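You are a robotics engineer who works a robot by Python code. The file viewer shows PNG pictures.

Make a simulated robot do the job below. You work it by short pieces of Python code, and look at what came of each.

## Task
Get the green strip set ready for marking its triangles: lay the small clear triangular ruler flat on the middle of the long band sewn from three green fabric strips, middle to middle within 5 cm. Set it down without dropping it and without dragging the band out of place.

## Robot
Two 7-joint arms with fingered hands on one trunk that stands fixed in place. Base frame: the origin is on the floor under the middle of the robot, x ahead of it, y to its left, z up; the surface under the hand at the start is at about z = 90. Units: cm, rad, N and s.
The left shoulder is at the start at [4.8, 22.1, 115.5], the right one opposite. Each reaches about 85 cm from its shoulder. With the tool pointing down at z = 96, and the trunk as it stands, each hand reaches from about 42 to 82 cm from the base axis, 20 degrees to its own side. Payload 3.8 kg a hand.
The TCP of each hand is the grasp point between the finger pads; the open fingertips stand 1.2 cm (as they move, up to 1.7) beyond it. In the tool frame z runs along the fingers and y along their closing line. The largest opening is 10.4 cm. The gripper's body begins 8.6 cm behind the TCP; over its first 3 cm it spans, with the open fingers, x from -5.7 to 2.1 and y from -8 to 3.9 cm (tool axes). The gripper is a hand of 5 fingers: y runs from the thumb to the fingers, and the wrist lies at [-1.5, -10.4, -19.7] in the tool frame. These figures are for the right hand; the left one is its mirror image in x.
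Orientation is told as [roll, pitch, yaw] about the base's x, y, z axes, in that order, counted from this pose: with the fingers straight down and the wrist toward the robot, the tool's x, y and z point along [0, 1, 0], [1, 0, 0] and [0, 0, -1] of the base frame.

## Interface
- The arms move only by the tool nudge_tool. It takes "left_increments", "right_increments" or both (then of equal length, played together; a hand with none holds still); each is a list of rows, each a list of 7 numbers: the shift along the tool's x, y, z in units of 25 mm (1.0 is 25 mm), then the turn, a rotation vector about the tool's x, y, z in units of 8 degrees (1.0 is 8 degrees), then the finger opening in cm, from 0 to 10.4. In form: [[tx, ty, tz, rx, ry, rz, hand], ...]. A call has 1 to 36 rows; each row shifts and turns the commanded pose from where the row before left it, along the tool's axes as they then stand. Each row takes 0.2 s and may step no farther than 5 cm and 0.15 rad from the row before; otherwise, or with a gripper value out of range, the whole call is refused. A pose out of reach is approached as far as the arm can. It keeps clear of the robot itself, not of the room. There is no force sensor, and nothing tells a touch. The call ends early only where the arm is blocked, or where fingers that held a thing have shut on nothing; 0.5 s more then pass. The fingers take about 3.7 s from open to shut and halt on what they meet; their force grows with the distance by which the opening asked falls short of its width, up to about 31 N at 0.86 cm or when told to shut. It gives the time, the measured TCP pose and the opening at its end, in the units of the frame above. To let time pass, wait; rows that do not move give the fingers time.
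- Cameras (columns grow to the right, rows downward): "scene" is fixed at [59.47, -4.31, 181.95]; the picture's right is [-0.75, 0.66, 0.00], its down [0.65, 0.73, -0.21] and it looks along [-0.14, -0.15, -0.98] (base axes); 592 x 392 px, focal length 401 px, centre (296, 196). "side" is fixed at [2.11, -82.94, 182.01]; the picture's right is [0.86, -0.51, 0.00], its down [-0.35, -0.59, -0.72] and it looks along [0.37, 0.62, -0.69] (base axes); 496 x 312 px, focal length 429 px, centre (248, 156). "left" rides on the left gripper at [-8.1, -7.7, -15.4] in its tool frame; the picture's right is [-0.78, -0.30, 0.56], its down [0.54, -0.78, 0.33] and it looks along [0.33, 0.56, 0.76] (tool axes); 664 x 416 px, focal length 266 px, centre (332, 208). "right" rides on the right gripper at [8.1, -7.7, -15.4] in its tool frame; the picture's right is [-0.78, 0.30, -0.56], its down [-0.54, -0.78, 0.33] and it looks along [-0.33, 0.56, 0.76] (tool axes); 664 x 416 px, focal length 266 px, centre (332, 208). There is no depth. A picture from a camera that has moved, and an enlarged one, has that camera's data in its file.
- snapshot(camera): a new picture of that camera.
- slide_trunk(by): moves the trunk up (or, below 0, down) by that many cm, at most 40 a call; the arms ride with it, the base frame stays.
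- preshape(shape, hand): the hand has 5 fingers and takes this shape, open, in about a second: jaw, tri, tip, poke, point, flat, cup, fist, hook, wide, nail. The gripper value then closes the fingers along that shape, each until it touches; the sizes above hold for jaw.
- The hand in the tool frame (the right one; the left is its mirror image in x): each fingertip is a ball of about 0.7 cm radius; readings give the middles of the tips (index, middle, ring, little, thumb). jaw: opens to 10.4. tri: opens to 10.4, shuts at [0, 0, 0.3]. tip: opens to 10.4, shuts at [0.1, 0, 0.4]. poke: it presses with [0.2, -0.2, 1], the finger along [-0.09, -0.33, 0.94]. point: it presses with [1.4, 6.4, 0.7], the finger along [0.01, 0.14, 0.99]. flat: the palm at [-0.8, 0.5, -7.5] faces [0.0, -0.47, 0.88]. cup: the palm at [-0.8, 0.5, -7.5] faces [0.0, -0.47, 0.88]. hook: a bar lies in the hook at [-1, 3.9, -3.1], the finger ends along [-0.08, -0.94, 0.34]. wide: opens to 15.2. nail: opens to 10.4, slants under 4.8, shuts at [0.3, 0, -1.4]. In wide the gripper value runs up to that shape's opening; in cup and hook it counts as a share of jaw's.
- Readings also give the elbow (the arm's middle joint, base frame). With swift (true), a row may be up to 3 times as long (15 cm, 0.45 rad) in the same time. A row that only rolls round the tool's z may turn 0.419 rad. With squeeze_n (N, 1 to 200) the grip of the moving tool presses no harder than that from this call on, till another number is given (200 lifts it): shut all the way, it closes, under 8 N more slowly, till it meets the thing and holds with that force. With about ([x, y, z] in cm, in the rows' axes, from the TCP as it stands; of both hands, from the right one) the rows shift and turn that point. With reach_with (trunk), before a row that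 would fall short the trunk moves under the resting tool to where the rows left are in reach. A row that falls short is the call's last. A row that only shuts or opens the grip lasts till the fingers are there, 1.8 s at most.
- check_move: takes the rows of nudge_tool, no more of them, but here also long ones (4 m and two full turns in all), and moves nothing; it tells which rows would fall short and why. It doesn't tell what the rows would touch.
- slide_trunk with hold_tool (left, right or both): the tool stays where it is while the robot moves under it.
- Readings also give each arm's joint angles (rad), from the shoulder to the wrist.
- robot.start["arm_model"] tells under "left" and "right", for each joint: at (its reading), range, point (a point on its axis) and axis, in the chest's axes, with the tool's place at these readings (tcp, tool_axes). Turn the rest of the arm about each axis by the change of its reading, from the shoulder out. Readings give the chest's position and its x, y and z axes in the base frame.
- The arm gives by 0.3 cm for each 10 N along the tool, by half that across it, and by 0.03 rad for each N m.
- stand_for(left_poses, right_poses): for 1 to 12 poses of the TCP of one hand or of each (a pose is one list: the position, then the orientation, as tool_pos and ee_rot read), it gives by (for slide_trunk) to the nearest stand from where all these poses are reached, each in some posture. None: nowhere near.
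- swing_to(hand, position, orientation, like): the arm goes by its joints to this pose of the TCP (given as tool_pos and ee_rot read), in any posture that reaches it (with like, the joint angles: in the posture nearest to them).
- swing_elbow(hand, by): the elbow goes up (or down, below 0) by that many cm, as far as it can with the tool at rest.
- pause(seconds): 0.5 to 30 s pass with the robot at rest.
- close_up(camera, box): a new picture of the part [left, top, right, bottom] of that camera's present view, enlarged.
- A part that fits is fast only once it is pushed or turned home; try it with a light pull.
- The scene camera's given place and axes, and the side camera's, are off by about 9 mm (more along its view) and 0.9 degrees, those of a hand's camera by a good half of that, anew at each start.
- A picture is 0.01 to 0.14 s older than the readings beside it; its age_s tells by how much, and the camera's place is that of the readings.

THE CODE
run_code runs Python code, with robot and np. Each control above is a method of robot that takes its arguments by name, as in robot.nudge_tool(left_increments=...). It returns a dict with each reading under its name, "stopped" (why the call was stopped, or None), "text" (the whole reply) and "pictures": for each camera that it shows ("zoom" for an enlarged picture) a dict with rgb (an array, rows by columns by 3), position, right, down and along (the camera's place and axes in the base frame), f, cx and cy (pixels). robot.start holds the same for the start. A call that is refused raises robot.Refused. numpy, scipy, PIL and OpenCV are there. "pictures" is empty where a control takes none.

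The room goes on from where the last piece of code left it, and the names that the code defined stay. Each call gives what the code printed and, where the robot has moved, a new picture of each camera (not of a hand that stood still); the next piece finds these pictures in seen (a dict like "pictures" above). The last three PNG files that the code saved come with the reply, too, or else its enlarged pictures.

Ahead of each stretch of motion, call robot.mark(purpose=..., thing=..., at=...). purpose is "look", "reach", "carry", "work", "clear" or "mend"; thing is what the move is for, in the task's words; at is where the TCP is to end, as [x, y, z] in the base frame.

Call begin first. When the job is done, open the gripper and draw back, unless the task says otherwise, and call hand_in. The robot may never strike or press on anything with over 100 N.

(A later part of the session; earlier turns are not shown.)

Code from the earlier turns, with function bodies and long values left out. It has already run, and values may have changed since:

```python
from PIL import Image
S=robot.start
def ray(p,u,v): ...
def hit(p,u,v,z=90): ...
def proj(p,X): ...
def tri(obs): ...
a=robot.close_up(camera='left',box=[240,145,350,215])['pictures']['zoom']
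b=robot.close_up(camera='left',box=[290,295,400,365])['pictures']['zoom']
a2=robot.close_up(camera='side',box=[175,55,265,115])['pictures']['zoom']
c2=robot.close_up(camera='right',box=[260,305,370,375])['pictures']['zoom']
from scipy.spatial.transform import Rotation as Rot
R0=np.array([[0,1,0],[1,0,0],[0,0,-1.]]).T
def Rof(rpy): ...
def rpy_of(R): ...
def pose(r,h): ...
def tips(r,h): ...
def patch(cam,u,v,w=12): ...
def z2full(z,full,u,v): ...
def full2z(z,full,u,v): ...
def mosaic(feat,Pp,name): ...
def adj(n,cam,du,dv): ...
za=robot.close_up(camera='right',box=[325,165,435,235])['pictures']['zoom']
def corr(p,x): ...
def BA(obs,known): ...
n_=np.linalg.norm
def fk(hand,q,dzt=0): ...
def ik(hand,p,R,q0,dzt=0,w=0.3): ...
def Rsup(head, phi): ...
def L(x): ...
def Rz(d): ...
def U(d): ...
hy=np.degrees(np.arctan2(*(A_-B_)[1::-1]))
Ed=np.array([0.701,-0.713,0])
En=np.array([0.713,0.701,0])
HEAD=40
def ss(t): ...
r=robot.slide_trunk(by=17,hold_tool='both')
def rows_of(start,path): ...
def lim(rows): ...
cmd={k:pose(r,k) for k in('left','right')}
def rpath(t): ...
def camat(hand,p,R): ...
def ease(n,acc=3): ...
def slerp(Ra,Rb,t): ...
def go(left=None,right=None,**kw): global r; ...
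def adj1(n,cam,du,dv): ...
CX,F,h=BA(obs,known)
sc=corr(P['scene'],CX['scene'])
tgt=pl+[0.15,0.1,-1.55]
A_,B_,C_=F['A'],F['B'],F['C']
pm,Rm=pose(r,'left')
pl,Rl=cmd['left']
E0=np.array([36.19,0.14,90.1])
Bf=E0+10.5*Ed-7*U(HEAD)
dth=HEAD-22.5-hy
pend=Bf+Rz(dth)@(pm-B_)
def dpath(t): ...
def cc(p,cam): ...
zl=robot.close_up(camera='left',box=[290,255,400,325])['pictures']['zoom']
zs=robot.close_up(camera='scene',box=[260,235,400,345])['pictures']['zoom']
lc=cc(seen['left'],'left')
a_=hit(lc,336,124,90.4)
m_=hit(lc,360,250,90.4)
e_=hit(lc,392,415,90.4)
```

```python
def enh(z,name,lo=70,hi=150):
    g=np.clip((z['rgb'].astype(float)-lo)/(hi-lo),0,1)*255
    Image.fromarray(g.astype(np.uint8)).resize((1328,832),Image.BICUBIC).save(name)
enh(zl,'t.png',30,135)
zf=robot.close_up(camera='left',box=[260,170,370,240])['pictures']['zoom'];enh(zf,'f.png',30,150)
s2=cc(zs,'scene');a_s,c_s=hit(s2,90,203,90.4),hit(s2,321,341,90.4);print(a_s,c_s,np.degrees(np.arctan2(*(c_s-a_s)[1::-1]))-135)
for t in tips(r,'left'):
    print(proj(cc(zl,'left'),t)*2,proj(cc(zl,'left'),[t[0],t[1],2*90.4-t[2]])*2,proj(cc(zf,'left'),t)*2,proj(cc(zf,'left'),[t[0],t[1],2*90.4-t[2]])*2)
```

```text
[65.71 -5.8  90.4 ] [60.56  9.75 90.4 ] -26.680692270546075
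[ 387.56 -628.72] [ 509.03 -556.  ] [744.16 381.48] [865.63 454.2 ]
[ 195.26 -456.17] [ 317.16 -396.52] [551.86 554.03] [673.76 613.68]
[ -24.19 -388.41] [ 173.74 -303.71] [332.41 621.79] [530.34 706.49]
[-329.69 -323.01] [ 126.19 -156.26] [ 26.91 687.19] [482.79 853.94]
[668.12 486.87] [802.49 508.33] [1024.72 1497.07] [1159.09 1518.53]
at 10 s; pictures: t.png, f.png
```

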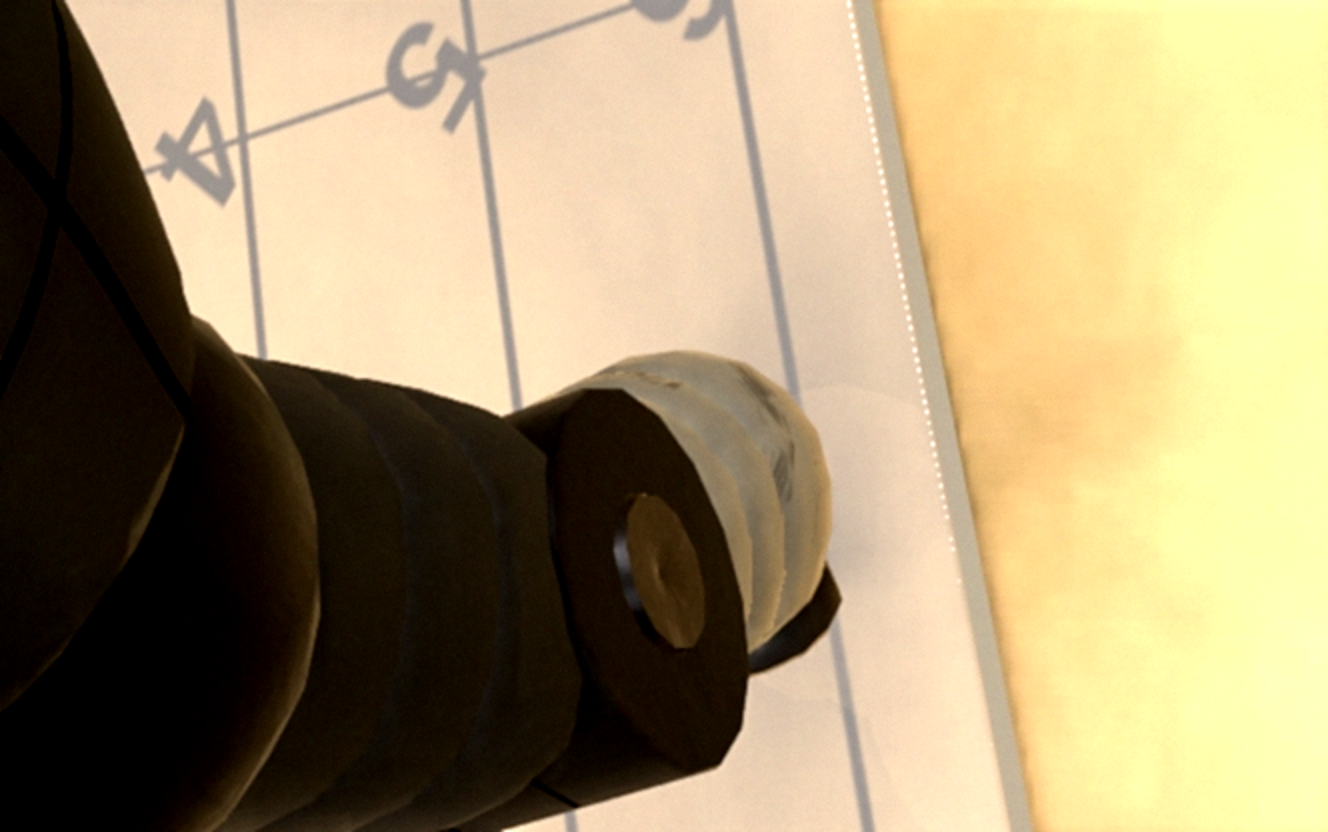

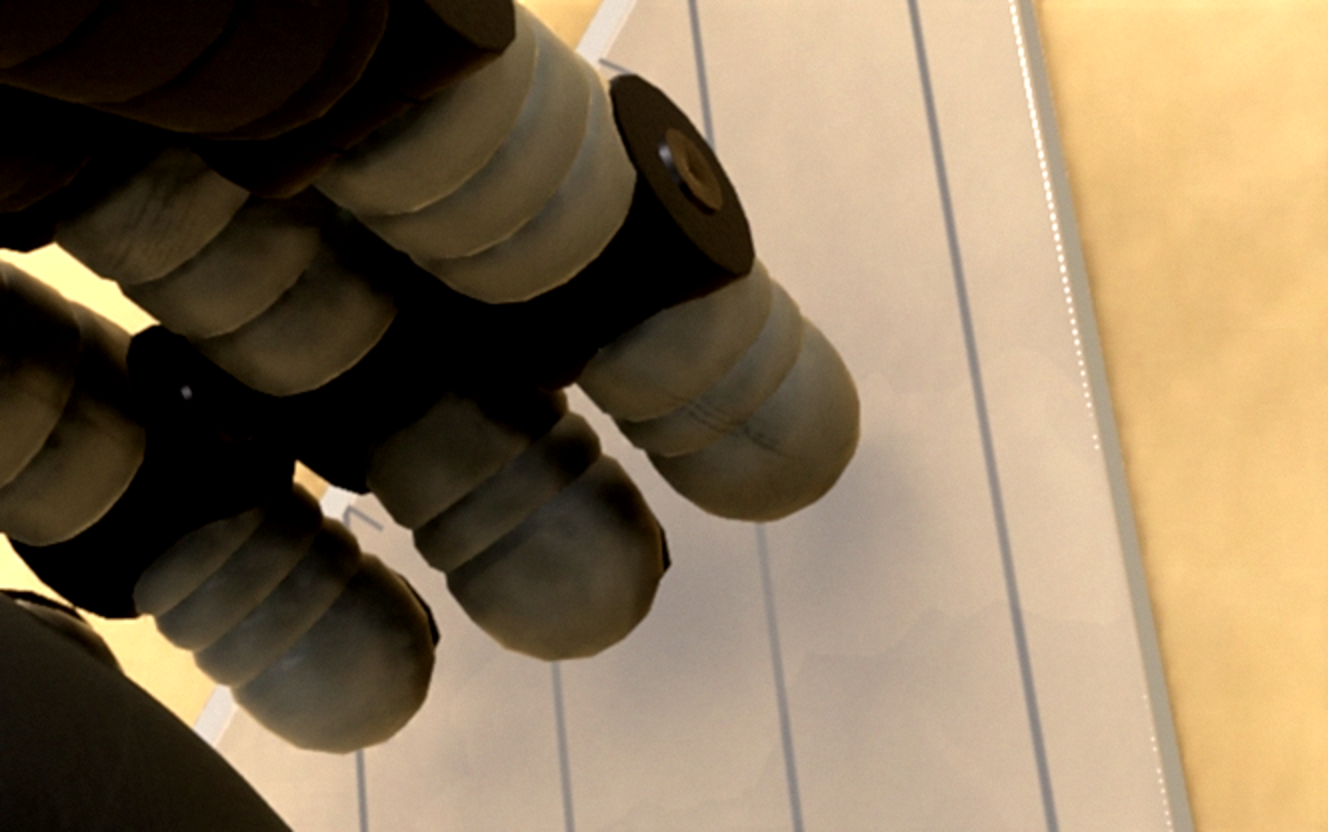

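```python
def intool(z,cam,rr,u,v,x):
    p,R=pose(rr,cam);o,d=ray(cc(z,cam),u,v);o=R.T@(o-p);d=R.T@d
    return o+d*(x-o[0])/d[0]
zw=robot.close_up(camera='left',box=[220,135,360,235])['pictures']['zoom']
for w in (.7,.85):
    print('w',w)
    print('5.5 index DIP',intool(zf,'left',r,346,85,-.65-w),'thumb IP',intool(zl,'left',r,330,285,-w-.1),'nail',intool(zl,'left',r,420,298,-.45))
    print('10.4 index DIP',intool(a,'left',S,431,161,-.6-w),'PIP',intool(a,'left',S,331,110,-.7-w),'thumb IP',intool(b,'left',S,372,153,-w-.1),'nail',intool(b,'left',S,490,335,-.45))
    print('R 10.4 index DIP',intool(za,'right',S,148,115,.65+w),'PIP',intool(za,'right',S,243,78,.7+w),'thumb IP',intool(c2,'right',S,303,170,w+.1))
p,R=pose(S,'left')
for nm,o in dict(DIP=[(cc(a,'left'),431,161),(cc(a2,'side'),332,202)],PIP=[(cc(a,'left'),331,110),(cc(a2,'side'),318,174)],IP=[(cc(b,'left'),372,153),(cc(a2,'side'),158,250)]).items():
    X,e=tri(o);print(nm,R.T@(X-p),e)
```

```text
w 0.7
5.5 index DIP [-1.35  4.17 -0.87] thumb IP [-0.8  -4.52 -1.59] nail [-0.45 -4.36  0.84]
10.4 index DIP [-1.3   5.64 -0.9 ] PIP [-1.4   4.99 -3.15] thumb IP [-0.8  -5.27 -1.41] nail [-0.45 -6.77  0.3 ]
R 10.4 index DIP [ 1.35  5.43 -0.98] PIP [ 1.4   4.8  -3.13] thumb IP [ 0.8  -5.32 -1.43]
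w 0.85
5.5 index DIP [-1.5   3.88 -1.2 ] thumb IP [-0.95 -4.6  -1.87] nail [-0.45 -4.36  0.84]
10.4 index DIP [-1.45  5.32 -1.22] PIP [-1.55  4.68 -3.42] thumb IP [-0.95 -5.33 -1.7 ] nail [-0.45 -6.77  0.3 ]
R 10.4 index DIP [ 1.5   5.14 -1.29] PIP [ 1.55  4.53 -3.39] thumb IP [ 0.95 -5.37 -1.71]
DIP [-1.48  5.25 -1.35] [0.05, 0.05]
PIP [-1.73  4.31 -3.75] [0.01, 0.01]
IP [-1.17 -5.41 -2.09] [0.01, 0.01]
at 10 s; pictures: 079_zoom.png
```

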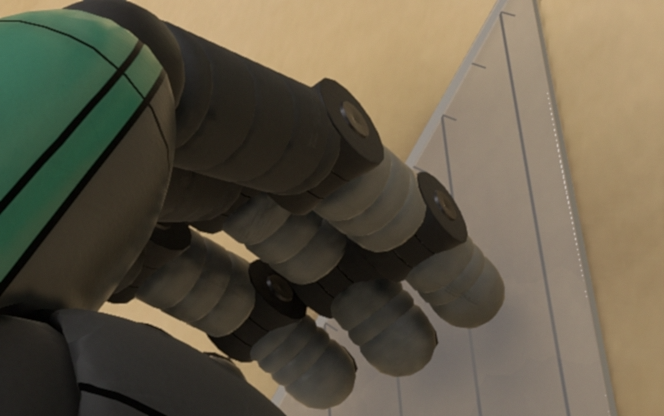

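```python
pr,Rr=cmd['right']
def rpath2(t,pre,head):
    h0=180+(HEAD-180)*np.sin(.4/.95*np.pi/2);f0=90*(1-ss(.3/.9))
    p=pr+(pre-pr)*np.sin(t*np.pi/2);p[2]=pr[2]+(pre[2]-pr[2])*t
    return p,Rsup(h0+(head-h0)*t,f0*(1-t))
for head in (5,15,25,35):
  for s_ in (8,11):
    pin_=E0+s_*Ed-3.5*En;pin_[2]=90.25
    pre_=pin_-6*U(head)
    path=[rpath2(t,pre_,head)+(5,) for t in np.linspace(0,1,11)[1:]]+[(pin_,Rsup(head,0),5)]
    lay=np.array([43,-50,94.])
    for t in np.linspace(0,1,9)[1:]:
        p=pin_+(lay-pin_)*t;p[2]+=7*np.sin(np.pi*t)
        path.append((p,Rsup(head+(75-head)*t,20*t),0))
    path.append((lay-[1,4,0],Rsup(75,40),8))
    print(head,s_,robot.check_move(right_increments=rows_of(cmd['right'],path))['text'].split('right fingertips')[0])
```

```text
5 8 right hand would fall short: row 9, 10, 11, 12 (row 9: the arm would meet the robot's body; short by 0.8 cm and 0.07 rad; another posture of the arm reaches the last pose; with reach_with the robot looks for a place from which the rows are in reach)

5 11 right hand would fall short: row 10, 11, 12 (row 10: the arm would meet the robot's body; short by 2.0 cm and 0.192 rad; another posture of the arm reaches the last pose; with reach_with the robot looks for a place from which the rows are in reach)

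15 8 right hand would fall short: row 11 (row 11: the arm would meet the robot's body; short by 4.9 cm and 0.017 rad; another posture of the arm reaches the last pose; with reach_with the robot looks for a place from which the rows are in reach)

15 11 every row is in reach

25 8 every row is in reach

25 11 every row is in reach

35 8 every row is in reach

35 11 every row is in reach
at 10 s; pictures: scene, side
```

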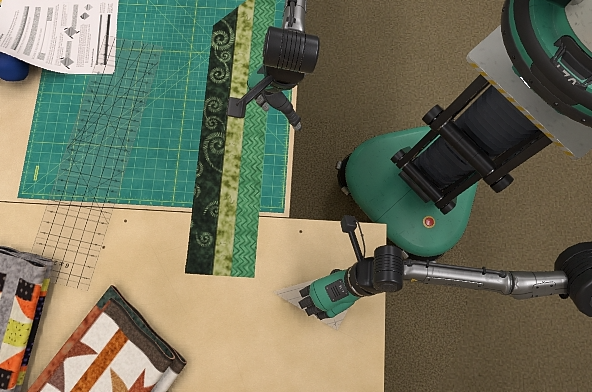

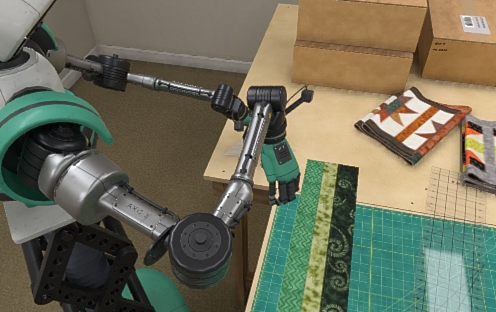

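```python
th=-26.5;A_=np.array([65.65,-5.82,90.4]);B_=A_-23.3*U(th)
pl,Rl=cmd['left']
ps=B_+12.2*U(th)+4.2*U(th+90);ps[2]=90.8
Rs=Rz(th-3)@Rot.from_euler('y',-0.7,degrees=True).as_matrix()@R0
print('thumb dz',(Rs@[0,-3.6,0])[2])
path=[]
for t,up in ((0,.75),(.3,1.0),(.7,1.0),(1,.75),(1,.25),(1,0),(1,0)):
    path.append((pl+(ps-pl)*t+[0,0,up],slerp(Rl,Rs,t),5.5))
thf=8
Bf=E0+9*Ed-7*En
pe=Bf+Rz(thf-th)@(ps-B_);pe[2]=ps[2];print(ps,pe)
robot.mark(purpose='mend',thing='small clear triangular ruler',at=L(ps))
r4=go(path)
robot.mark(purpose='work',thing='small clear triangular ruler',at=L(pe))
r5=go([(ps+(pe-ps)*.55*t,Rz((thf-th)*.6*t)@Rs,5.5) for t in ease(12,2)])
Image.fromarray(r4['pictures']['left']['rgb']).save('before.png')
```

```text
thumb dz -0.043981203006889805
[57.59  2.89 90.8 ] [49.   -5.33 90.8 ]
left max step (np.float64(0.9349660980777658), np.float64(0.10504459569204756))
stopped None clock 11.5 chest [-2.81, -0.01, 133.23]
left pos [57.49  2.69 91.38] err [-0.1  -0.2   0.58] rot err deg [ 0.05  0.32 -0.29] gap 5.58
  tips [[-0.61, 3.56, 0.36], [1.17, 3.47, 0.42], [2.71, 3.65, 0.03], [4.29, 3.67, -1.23], [0.02, -3.56, 0.27]] 
  z [91.05 90.98 91.37 92.63 91.09] q [0.901, 0.361, -1.164, 1.218, 0.745, -0.834, 0.323] elbow [23.87, 29.89, 116.05]
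left max step (np.float64(0.6285365716467007), np.float64(0.0347387649195026))
stopped None clock 14.2 chest [-2.79, 0.0, 133.23]
left pos [52.9  -1.72 91.49] err [ 0.03 -0.09  0.69] rot err deg [ 0.07  0.47 -0.42] gap 5.65
  tips [[-0.61, 3.56, 0.36], [1.17, 3.47, 0.42], [2.71, 3.65, 0.03], [4.29, 3.67, -1.23], [0.01, -3.61, 0.34]] 
  z [91.14 91.08 91.47 92.73 91.14] q [0.785, 0.265, -1.148, 1.396, 0.297, -1.131, 0.92] elbow [22.12, 27.33, 113.28]
Traceback (most recent call last):
  File "code21", line 17, in <module>
    Image.fromarray(r4['pictures']['left']['rgb']).save('before.png')
                    ~~~~~~~~~~~~~~^^^^^^^^
KeyError: 'left'
at 14 s; pictures: scene, left, side
```

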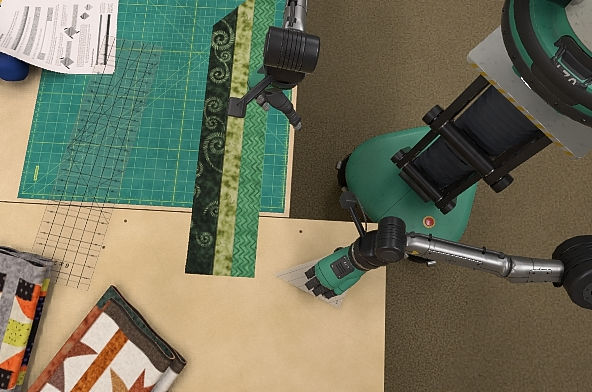

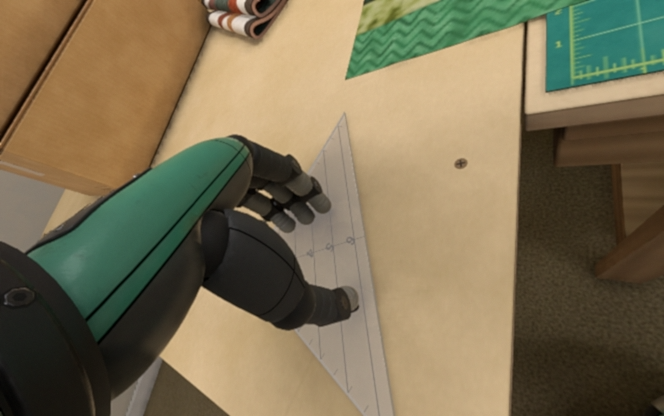

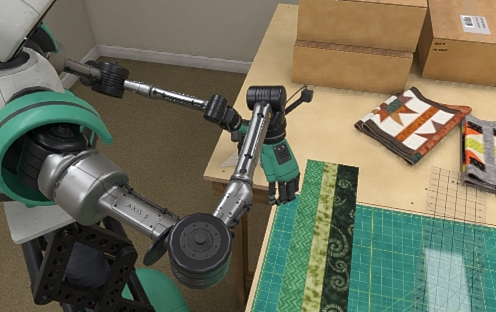

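```python
def ruler_from_left(uvA,uvE):
    lc=cc(seen['left'],'left');a_=hit(lc,*uvA,90.4);e_=hit(lc,*uvE,90.4)
    th=np.degrees(np.arctan2(*(a_-e_)[1::-1]));B=a_-23.3*U(th);C=B+16.47*U(th+45);G=(a_+B+C)/3
    print('th',th,'A',a_,'B',B,'C',C,'G',G)
    print('edge coords (s,in): ',[(round((X-E0)@Ed,2),round((X-E0)@En,2)) for X in(a_,B,C,G)])
    print('tips in ruler',[(round((t-B)@U(th),2),round((t-B)@U(th+90),2)) for t in tips(r,'left')])
    return th,a_,B,C
th,A_,B_,C_=ruler_from_left((345,112),(393,415))
zs=robot.close_up(camera='scene',box=[260,215,400,325])['pictures']['zoom']
print([proj(cc(zs,'scene'),X) for X in(A_,B_,C_)])
```

```text
th -23.604969206607365 A [62.96 -8.75 90.4 ] B [41.61  0.58 90.4 ] C [56.94  6.59 90.4 ] G [53.83 -0.53 90.4 ]
edge coords (s,in):  [(np.float64(25.1), np.float64(12.85)), (np.float64(3.48), np.float64(4.17)), (np.float64(9.95), np.float64(19.32)), (np.float64(12.84), np.float64(12.11))]
tips in ruler [(np.float64(14.87), np.float64(2.71)), (np.float64(14.34), np.float64(4.41)), (np.float64(14.13), np.float64(5.95)), (np.float64(13.76), np.float64(7.48)), (np.float64(7.77), np.float64(1.53))]
[array([ 92.22, 208.37]), array([441.69,  92.53]), array([329.13, 331.52])]
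at 14 s; pictures: 092_zoom.png
```

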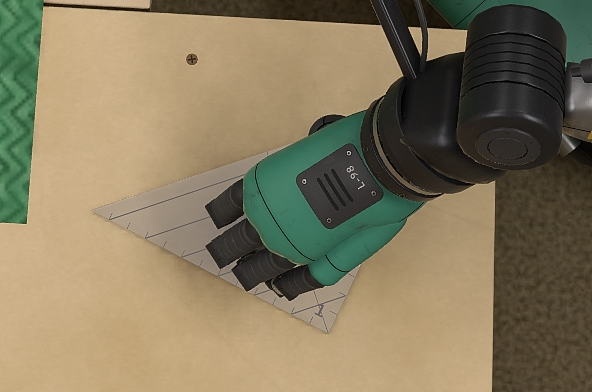

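```python
ref=np.array([0.28,3.5,0.39]);A0=A_.copy();th0=th
def hook(d,back=0.58,up=0):
    t=th0+d
    R=Rz(t+45)@Rot.from_euler('y',9,degrees=True).as_matrix()@R0
    c=A0+14.2*U(t+135)+back*U(t+45);c[2]=90.44+up
    return c-R@ref+[.08,.08,0],R,5.5
print('thumb z',(hook(0)[0]+hook(0)[1]@[0,-3.6,.33])[2]+.24)
pl,Rl=cmd['left'];ph,Rh,_=hook(0,1.4)
path=[(pl+[0,0,.9],Rl,5.5)]
for t,up in ((.12,1.5),(.35,1.7),(.6,1.7),(.82,1.5),(.97,1.0),(1,.35),(1,0)):
    path.append((pl+(ph-pl)*t+[0,0,up],slerp(Rl,Rh,t),5.5))
push=[hook(0,.9)]+[hook(22*t) for t in ease(9,1)]
print(lim(rows_of(cmd['left'],path)))
ck=robot.check_move(left_increments=rows_of(cmd['left'],path+push+[hook(30),hook(38)]))['text'];print(ck)
if ck.startswith('every'):
    robot.mark(purpose='mend',thing='small clear triangular ruler',at=L(ph))
    go(path)
    robot.mark(purpose='work',thing='small clear triangular ruler',at=L(hook(36)[0]))
    go(push)
```

```text
thumb z 91.84994600222133
(np.float64(1.5357135422524815), np.float64(0.1382313618788545))
every row is in reach
left fingertips at the last pose, as now bent (base frame): [[51.8, -1.4, 90.6], [50.3, -0.6, 90.6], [49.0, 0.4, 90.9], [47.8, 1.4, 92.1], [47.7, -7.2, 91.8]]
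left max step (np.float64(1.5357135422524815), np.float64(0.1382313618788545))
stopped None clock 16.1 chest [-2.77, -0.01, 133.27]
left pos [56.14  3.41 91.74] err [ 0.04 -0.15  0.37] rot err deg [ 0.19 -0.18  0.07] gap 5.45
  tips [[-0.49, 3.32, 0.45], [1.17, 3.47, 0.42], [2.71, 3.65, 0.03], [4.29, 3.67, -1.23], [0.01, -3.61, 0.34]] 
  z [90.79 90.8  91.16 92.4  91.95] q [0.852, 0.145, -1.023, 1.136, 0.3, -1.382, 1.201] elbow [24.3, 23.81, 114.86]
left max step (np.float64(0.751975476060595), np.float64(0.04607669225265041))
stopped None clock 18.6 chest [-2.76, 0.01, 133.27]
left pos [51.43 -0.61 91.79] err [ 0.   -0.12  0.42] rot err deg [ 0.03 -0.61 -0.02] gap 5.6
  tips [[-0.61, 3.66, 0.38], [1.17, 3.47, 0.42], [2.71, 3.65, 0.03], [4.29, 3.67, -1.23], [0.01, -3.61, 0.34]] 
  z [90.88 90.85 91.2  92.43 91.99] q [0.784, 0.012, -1.012, 1.164, 0.143, -1.646, 1.614] elbow [22.74, 20.06, 113.49]
at 19 s; pictures: scene, left, side
```

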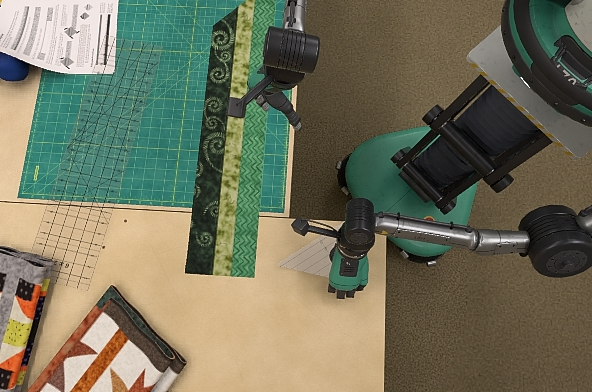

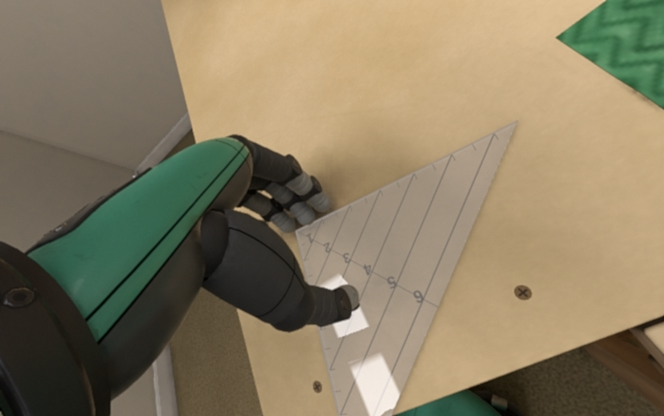

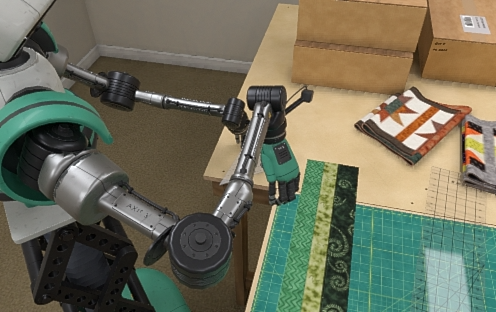

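```python
th,A_,B_,C_=ruler_from_left((518,120),(392,412))
print(hit(cc(seen['left'],'left'),296,231,90.4))
lc=cc(seen['left'],'left')
for uv in((400,413),(500,377),(620,333)): X=hit(lc,*uv,90.1);print((X-E0)@Ed,(X-E0)@En)
```

```text
th -9.463840686051487 A [61.41 -9.73 90.4 ] B [38.42 -5.9  90.4 ] C [51.83  3.68 90.4 ] G [50.55 -3.98 90.4 ]
edge coords (s,in):  [(np.float64(24.71), np.float64(11.06)), (np.float64(5.87), np.float64(-2.64)), (np.float64(8.44), np.float64(13.63)), (np.float64(13.01), np.float64(7.35))]
tips in ruler [(np.float64(14.6), np.float64(9.82)), (np.float64(13.07), np.float64(10.74)), (np.float64(11.98), np.float64(11.86)), (np.float64(10.84), np.float64(12.99)), (np.float64(9.76), np.float64(4.47))]
[51.78  3.59 90.4 ]
10.320836319314605 0.14518733687769766
16.210442587035537 0.17613863577326175
21.637542454391035 0.23102924753962079
at 19 s; pictures: none, as the robot has not moved
```

```python
pl,Rl=cmd['left'];pe=pl-3.6*U(52)+[0,0,.04]
robot.mark(purpose='work',thing='small clear triangular ruler',at=L(pe))
go([(pl+(pe-pl)*t,Rz(4*t)@Rl,5.5) for t in ease(7,2)])
zs=robot.close_up(camera='scene',box=[260,175,400,295])['pictures']['zoom']
```

```text
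left max step (np.float64(0.666707817659991), np.float64(0.012928364829587646))
stopped None clock 20.5 chest [-2.71, 0.0, 133.19]
left pos [49.25 -3.23 91.79] err [0.04 0.1  0.38] rot err deg [ 0.31 -0.52 -0.27] gap 5.44
  tips [[-0.55, 3.37, 0.38], [1.16, 3.37, 0.37], [2.71, 3.65, 0.03], [4.29, 3.67, -1.23], [0.01, -3.61, 0.34]] 
  z [90.92 90.93 91.22 92.46 91.98] q [0.827, -0.024, -1.129, 1.155, 0.222, -1.705, 1.777] elbow [23.44, 18.52, 113.99]
at 20 s; pictures: scene, left, side, 098_zoom.png
```

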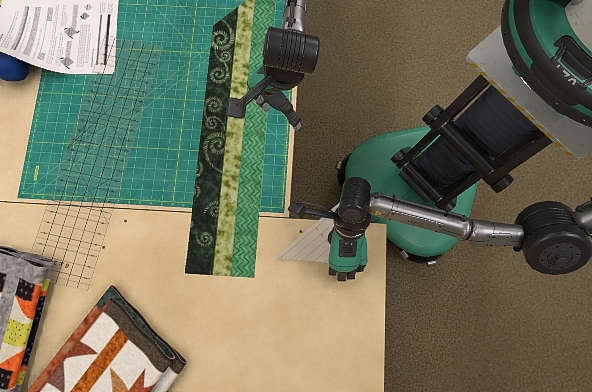

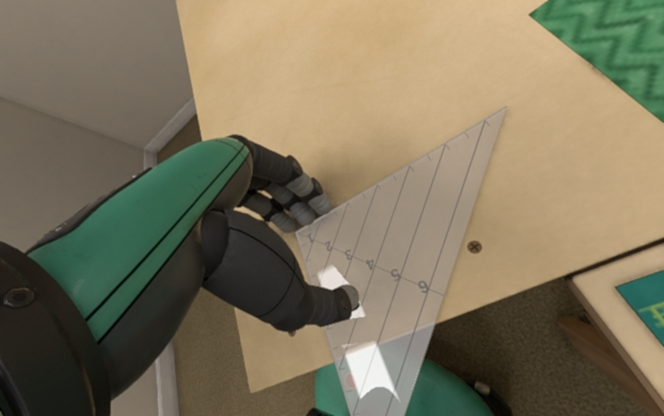

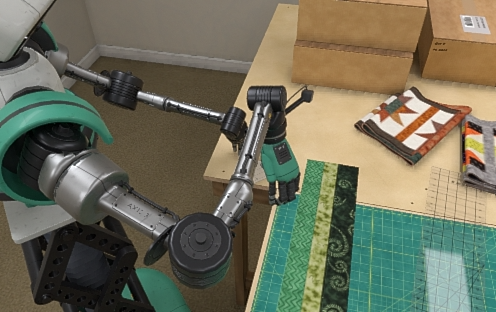

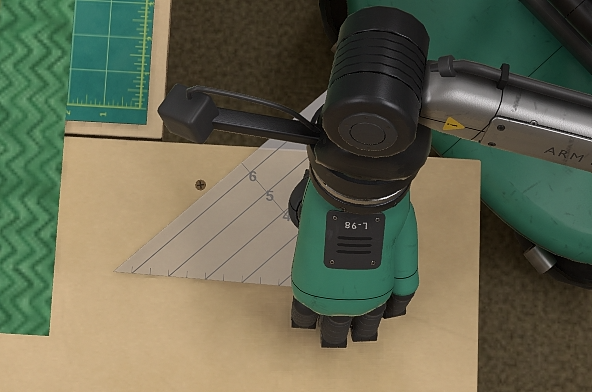

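```python
th,A_,B_,C_=ruler_from_left((506,106),(405,414))
HEAD2=30
pin=B_+3.6*U(th+22.5)+0.15*U(HEAD2-90);pin[2]=90.25
pre=pin-6.5*U(HEAD2)
print('pin',pin,(pin-E0)@En,'pre',pre)
pr,Rr=cmd['right'];pl,Rl=cmd['left']
N=18
lend=np.array([50,19,105.])
lp=[]
for t in ease(N-3):
    p=pl+(lend-pl)*t**1.3;p[2]=pl[2]+(lend[2]-pl[2])*np.sin(t*np.pi/2)
    lp.append((p,slerp(Rl,Rz(15)@R0,t),5.5))
lp+=[lp[-1]]*3
def rp3(t):
    p,R=rpath2(t,pre,HEAD2)
    # swing wide of the overhanging corner on the way down
    return p-3.0*U(HEAD2)*np.sin(np.pi*t**1.6),R,7-2.5*min(1,t*1.3)
rp=[rp3(t) for t in ease(N)]
pts=np.array([[2.4,5,1.1],[-5.8,5,0],[0,-4,1.1],[2.4,5,-5],[-5.8,5,-6],[2.1,3.9,-11],[10.5,-5.5,-15.4],[-1.5,-5,-19.7]])
E2=np.array([51.88,-15.82,90.1]);N2=np.array([.708,-.706,0])
for (p,R,g),(p2,R2,_) in zip(rp,lp):
    W=p+pts@R.T
    d1=np.maximum(-(W-E0)@En,W[:,2]-90.4);d2=np.maximum(-(W-E2)@N2,W[:,2]-90.4)
    WL=p2+np.array([[-8.1,-7.7,-15.4],[1.5,-10.4,-19.7],[0,-4,0]])@R2.T
    print(p,round(d1.min(),1),round(d2.min(),1),round(n_(W-B_,axis=1).min(),1),round(min(n_(W-w,axis=1).min() for w in WL),1),R.T@(B_-p))
print(lim(rows_of(cmd['right'],rp)),lim(rows_of(cmd['left'],lp)))
print(robot.check_move(left_increments=rows_of(cmd['left'],lp+[lp[-1]]),right_increments=rows_of(cmd['right'],rp+[(pin,rp[-1][1],4)]))['text'])
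```

```text
th -1.1158877164450387 A [ 60.5  -10.87  90.4 ] B [ 37.2  -10.42  90.4 ] C [49.07  1.   90.4 ] G [48.93 -6.76 90.4 ]
edge coords (s,in):  [(np.float64(24.89), np.float64(9.61)), (np.float64(8.24), np.float64(-6.68)), (np.float64(8.42), np.float64(9.79)), (np.float64(13.85), np.float64(4.24))]
tips in ruler [(np.float64(14.5), np.float64(9.5)), (np.float64(13.23), np.float64(10.64)), (np.float64(12.29), np.float64(11.92)), (np.float64(11.24), np.float64(13.12)), (np.float64(9.49), np.float64(4.73))]
pin [40.63 -9.24 90.25] -3.407083094784216 pre [ 35.   -12.49  90.25]
[ 41.41 -28.18 110.46] 17.1 17.0 25.1 15.7 [-3.33 -7.98 25.7 ]
[ 40.96 -27.28 109.7 ] 16.8 16.0 24.1 15.1 [-3.62 -6.27 24.86]
[ 40.23 -25.98 108.55] 16.6 14.7 22.7 14.8 [-3.86 -3.93 23.46]
[ 39.31 -24.52 107.22] 16.3 13.0 21.1 15.2 [-3.87 -1.57 21.65]
[ 38.35 -23.15 105.88] 16.1 11.5 19.5 16.3 [-3.64  0.35 19.74]
[ 37.38 -21.86 104.55] 15.8 9.9 17.9 17.8 [-3.24  1.84 17.81]
[ 36.43 -20.66 103.21] 15.1 8.4 15.8 19.6 [-2.72  2.9  15.93]
[ 35.52 -19.55 101.88] 14.0 6.8 13.9 21.6 [-2.15  3.57 14.16]
[ 34.7  -18.51 100.55] 12.9 7.4 12.1 23.7 [-1.59  3.91 12.52]
[ 34.01 -17.54  99.21] 11.8 7.6 10.6 25.8 [-1.09  3.96 11.03]
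[ 33.5  -16.64  97.88] 11.0 8.6 9.2 27.9 [-0.7   3.78  9.67]
[ 33.19 -15.79  96.54] 10.9 10.2 8.0 29.9 [-0.43  3.43  8.41]
[ 33.13 -14.98  95.21] 10.6 11.4 7.0 31.6 [-0.3   2.93  7.2 ]
[ 33.32 -14.21  93.87] 10.2 11.9 6.2 32.9 [-0.29  2.3   6.01]
[ 33.77 -13.5   92.54] 9.7 9.6 5.8 33.6 [-0.39  1.53  4.84]
[ 34.32 -12.95  91.39] 9.2 7.5 5.5 33.4 [-0.52  0.75  3.86]
[ 34.76 -12.63  90.63] 8.7 7.8 4.7 33.4 [-0.63  0.16  3.24]
[ 35.   -12.49  90.25] 8.2 8.2 4.3 33.4 [-0.69 -0.15  2.94]
(np.float64(2.1748158984821164), np.float64(0.1045383803838145)) (np.float64(2.2540941282266163), np.float64(0.04716960511081569))
every row is in reach
left fingertips at the last pose, as now bent (base frame): [[53.3, 19.3, 104.7], [52.9, 20.9, 104.7], [52.7, 22.5, 105.1], [52.3, 24.1, 106.3], [46.4, 18.0, 104.8]]
right fingertips at the last pose, as now bent (base frame): [[41.4, -9.5, 86.1], [40.5, -8.1, 86.0], [39.4, -6.9, 86.0], [37.5, -6.2, 86.0], [41.0, -9.1, 94.6]]
at 20 s; pictures: scene, side
```

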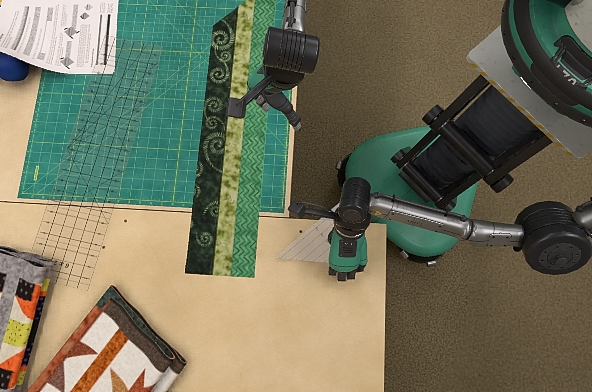

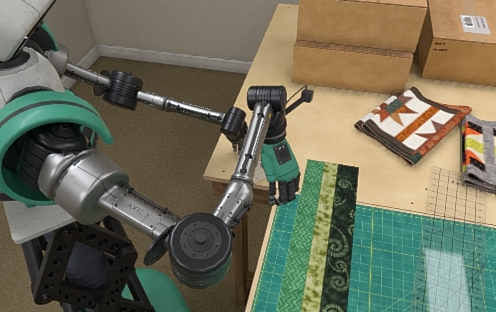

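```python
lend=np.array([52,15,103.])
lp=[]
for t in ease(N-5):
    p=pl+(lend-pl)*t**1.15;p[2]=pl[2]+(lend[2]-pl[2])*np.sin(t*np.pi/2)
    lp.append((p,slerp(Rl,Rz(25)@R0,t),5.5))
lp+=[lp[-1]]*5
robot.mark(purpose='reach',thing='small clear triangular ruler',at=L(pin))
r6=go(lp,rp)
zs=robot.close_up(camera='scene',box=[260,150,400,290])['pictures']['zoom']
zr=robot.close_up(camera='right',box=[220,170,460,330])['pictures']['zoom']
```

```text
left max step (np.float64(2.309468635912598), np.float64(0.04035790053260501))
right max step (np.float64(2.1748158984821164), np.float64(0.1045383803838145))
stopped None clock 25.0 chest [-2.7, 0.01, 133.24]
left pos [ 51.81  15.   103.08] err [-0.19  0.    0.08] rot err deg [ 0.07 -0.28 -0.02] gap 5.49
  tips [[-0.6, 3.47, 0.38], [1.1, 3.51, 0.39], [2.71, 3.65, 0.03], [4.29, 3.67, -1.23], [0.01, -3.61, 0.34]] 
  z [102.72 102.71 103.07 104.32 102.72] q [0.841, 0.62, -0.993, 1.815, 0.379, -1.632, 1.309] elbow [20.72, 37.08, 117.57]
right pos [ 35.06 -12.42  90.21] err [ 0.06  0.07 -0.04] rot err deg [-0.16  0.02  0.06] gap 4.55
  tips [[0.61, 2.93, 0.35], [-1.11, 3.02, 0.43], [-2.66, 3.0, 0.02], [-4.3, 3.29, -1.17], [-0.01, -3.12, 0.29]] 
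  z [87.28 87.19 87.2  86.91 93.33] q [-0.627, 0.333, -0.201, 2.094, 0.45, -0.506, 2.754] elbow [-12.96, -30.85, 109.08]
at 25 s; pictures: scene, right, left, side, 103_zoom.png, 104_zoom.png
```

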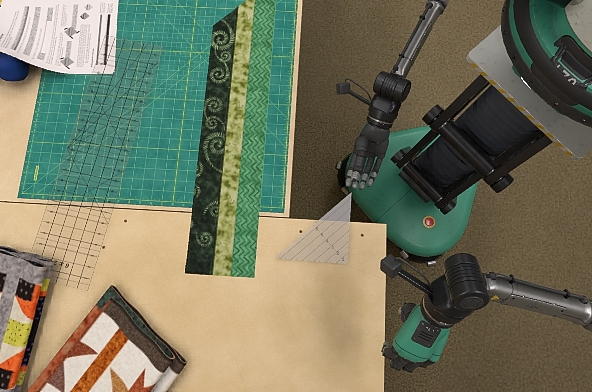

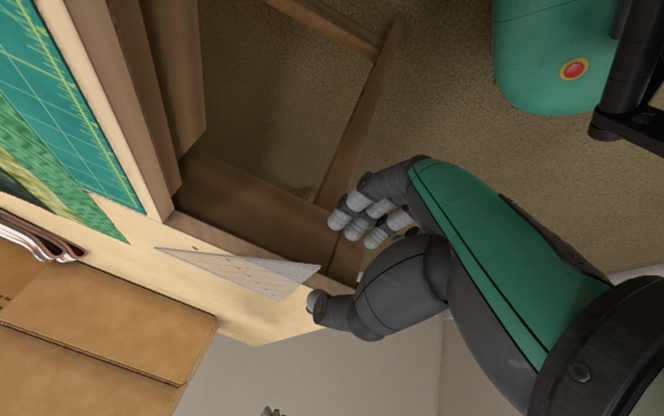

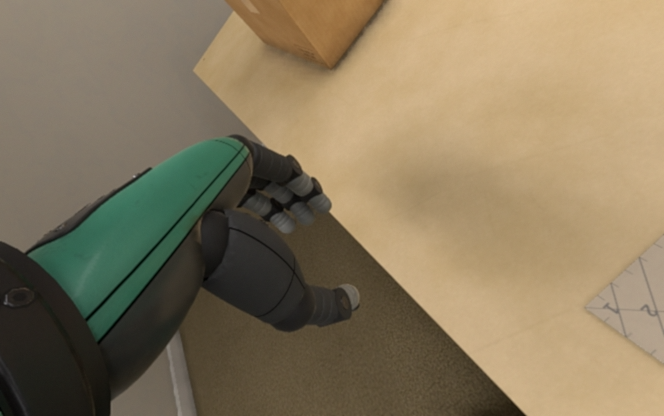

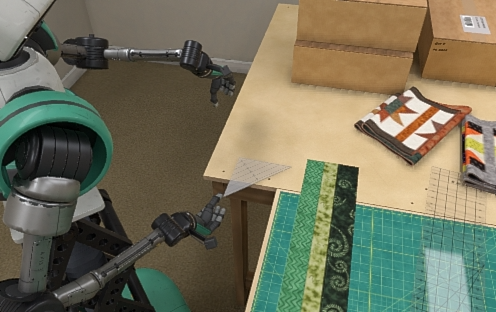

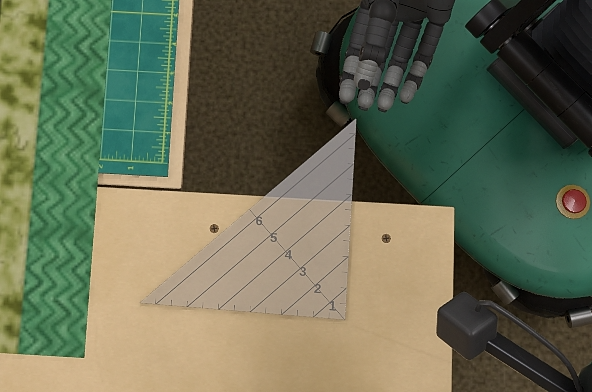

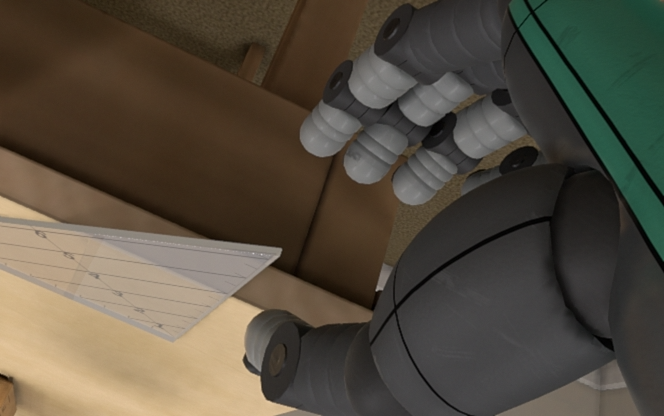

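```python
Bm,e=tri([(cc(zs,'scene'),356,118),(cc(zr,'right'),281,252)]);print(Bm,e)
s2=cc(zs,'scene');print(hit(s2,356,118,90.4),hit(s2,139,302,90.4),hit(s2,345,319,90.4))
pr,Rr=cmd['right'];pm,_=pose(r,'right')
Bm2=(Bm+B_)/2;Bm2[2]=90.25
pin=Bm2-Rr@np.array([-0.7,0,-3.5]);print('pin',pin,(pin-E0)@En)
assert n_(Bm-B_)<0.6
pe=pin-(pm-pr)*.5
robot.mark(purpose='reach',thing='small clear triangular ruler',at=L(pe))
path=[(pr+(pe-pr)*t,Rr,4.5-2.5*t) for t in ease(7,2)]+[(pe,Rr,1.4),(pe,Rr,0),(pe,Rr,0)]
r7=go(None,path)
zs=robot.close_up(camera='scene',box=[260,150,400,290])['pictures']['zoom']
zr=robot.close_up(camera='right',box=[220,170,460,330])['pictures']['zoom']
zd=robot.close_up(camera='side',box=[180,145,310,245])['pictures']['zoom']
```

```text
[ 37.09 -10.6   90.13] [0.01, 0.01]
[ 37.16 -10.59  90.4 ] [ 60.51 -11.18  90.4 ] [49.07  0.81 90.4 ]
pin [40.53 -9.36 90.25] -3.569757710050112
right max step (np.float64(1.1677101479518832), np.float64(0.0))
stopped None clock 28.5 chest [-2.69, -0.01, 133.21]
right pos [40.51 -9.35 90.21] err [ 0.01  0.05 -0.06] rot err deg [-0.28  0.18 -0.06] gap 0.0
  tips [[0.61, 0.75, 0.4], [-1.18, 0.73, 0.38], [-2.8, 0.06, 0.02], [-4.2, 0.37, -1.19], [0.0, -0.51, 0.25]] 
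  z [89.46 89.48 90.14 89.84 90.72] q [-0.443, 0.145, -0.206, 1.977, 0.412, -0.639, 2.662] elbow [-8.77, -25.81, 105.71]
at 29 s; pictures: scene, right, side, 107_zoom.png, 108_zoom.png, 109_zoom.png
```

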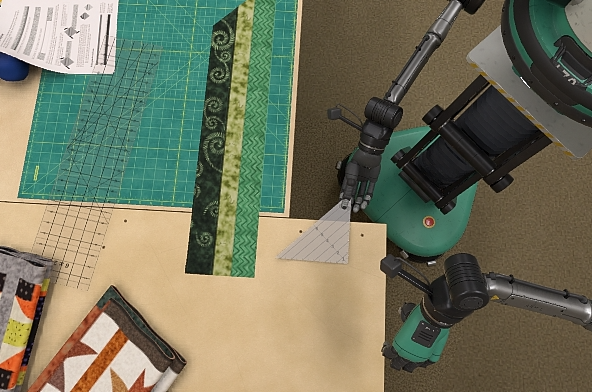

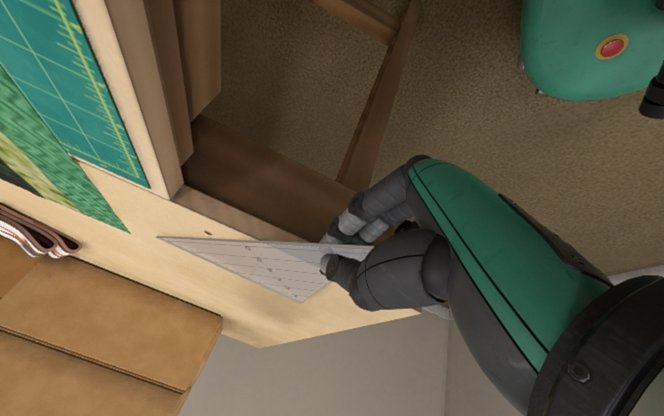

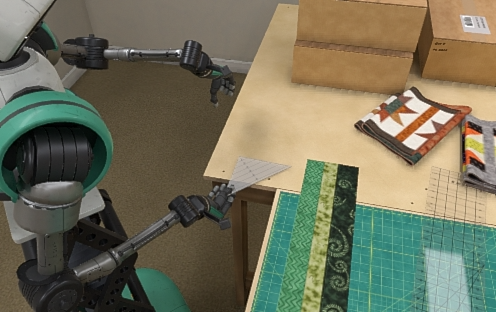

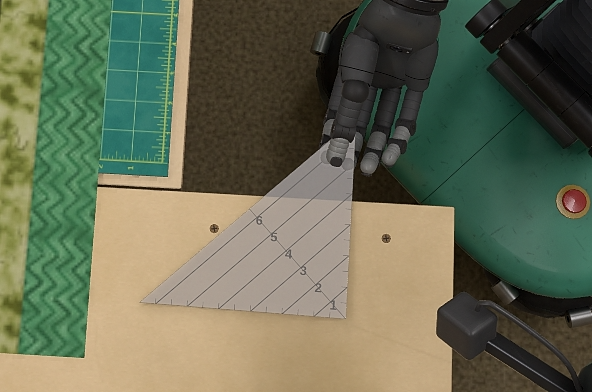

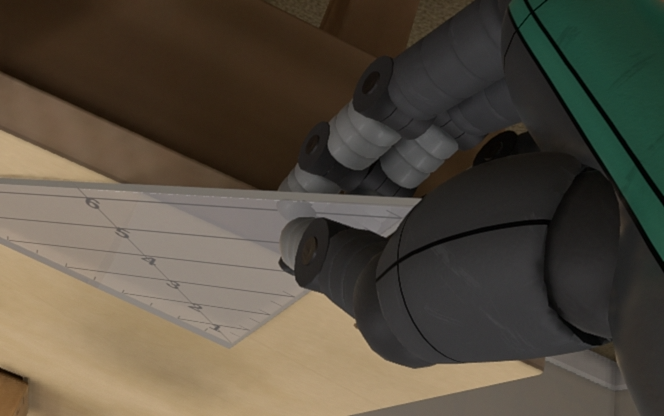

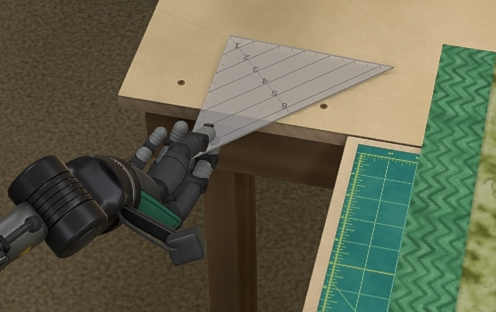

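```python
pr,Rr=cmd['right']
robot.mark(purpose='carry',thing='small clear triangular ruler',at=[43,-50,94])
pe=pr+[0,0,2.5]
r8=go(None,[(pr+(pe-pr)*t,Rr,0) for t in ease(5,2)])
zs=robot.close_up(camera='scene',box=[260,150,400,290])['pictures']['zoom']
zr=robot.close_up(camera='right',box=[130,160,410,335])['pictures']['zoom']
zd=robot.close_up(camera='side',box=[180,135,310,235])['pictures']['zoom']
```

```text
right max step (np.float64(0.7352941176470722), np.float64(0.0))
stopped None clock 29.8 chest [-2.69, 0.0, 133.21]
right pos [40.5  -9.37 92.85] err [0.   0.03 0.08] rot err deg [ 0.1   0.01 -0.07] gap 0.0
  tips [[0.68, 0.65, 0.37], [-1.18, 0.73, 0.38], [-2.8, 0.06, 0.02], [-4.2, 0.37, -1.19], [-0.02, -0.37, 0.23]] 
  z [92.2  92.12 92.79 92.49 93.22] q [-0.459, 0.131, -0.192, 2.059, 0.394, -0.703, 2.677] elbow [-9.25, -25.55, 105.97]
at 30 s; pictures: scene, right, side, 112_zoom.png, 113_zoom.png, 114_zoom.png
```

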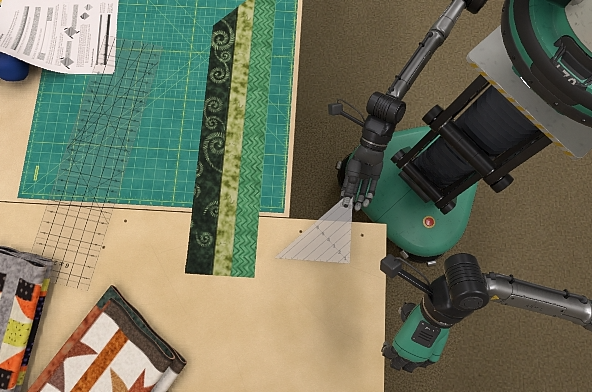

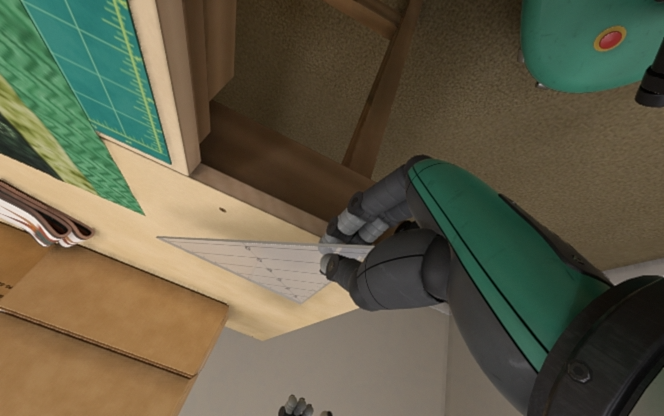

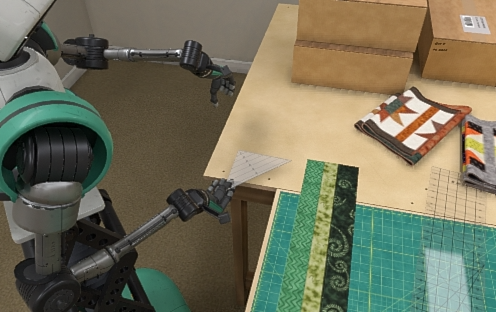

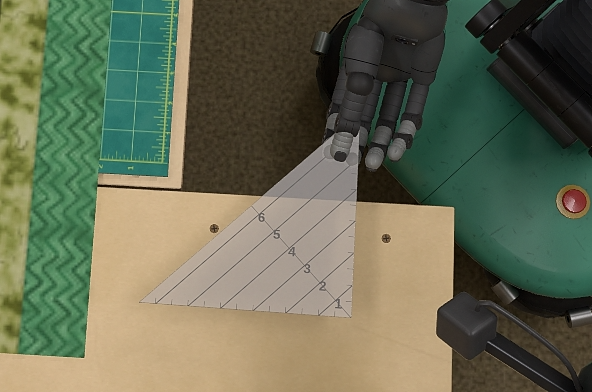

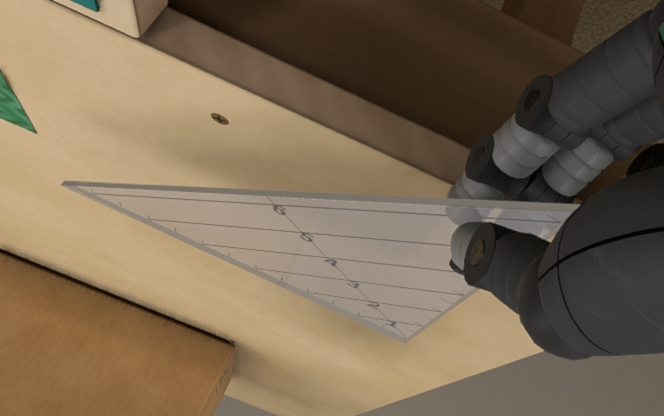

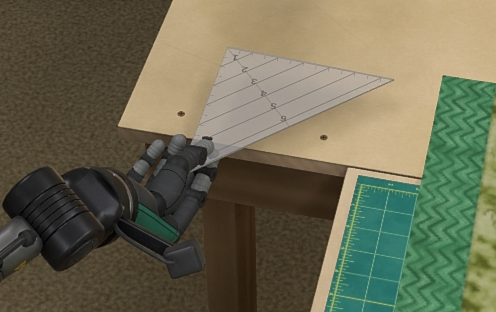

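```python
pm,Rm=pose(r,'right')
Aw,e1=tri([(cc(zs,'scene'),138,301),(cc(zr,'right'),62,184),(cc(zd,'side'),395,79)])
Cw,e2=tri([(cc(zs,'scene'),352,317),(cc(zr,'right'),405,342),(cc(zd,'side'),228,46)])
At,Ct=Rm.T@(Aw-pm),Rm.T@(Cw-pm);print(Aw,e1,Cw,e2,At,Ct,n_(At-Ct))
print('DIP',intool(zr,'right',r,481,157,.68+.87),'PIP',intool(zr,'right',r,531,101,.75+.98))
# outline of the hand's back, seen in the side and scene cameras
zd2=robot.close_up(camera='side',box=[160,160,260,235])['pictures']['zoom']
zr2=robot.close_up(camera='right',box=[300,130,500,270])['pictures']['zoom']
print('MCP',intool(seen['right'],'right',r,415,175,1.2),'back',intool(seen['right'],'right',r,421,155,.9),intool(seen['right'],'right',r,357,191,.7),intool(seen['right'],'right',r,480,180,.9))
```

```text
[ 60.48 -11.01  92.88] [0.11, 0.12, 0.13] [49.    0.9  93.42] [0.11, 0.17, 0.17] [11.39 -0.03 16.5 ] [-4.66 -0.56 12.49] 16.549960349196827
DIP [ 1.55  1.48 -1.23] PIP [ 1.73  2.44 -3.31]
MCP [ 1.2   2.69 -7.58] back [ 0.9   4.56 -7.47] [ 0.7   5.16 -1.36] [  0.9    0.76 -10.74]
at 30 s; pictures: 116_zoom.png, 117_zoom.png
```

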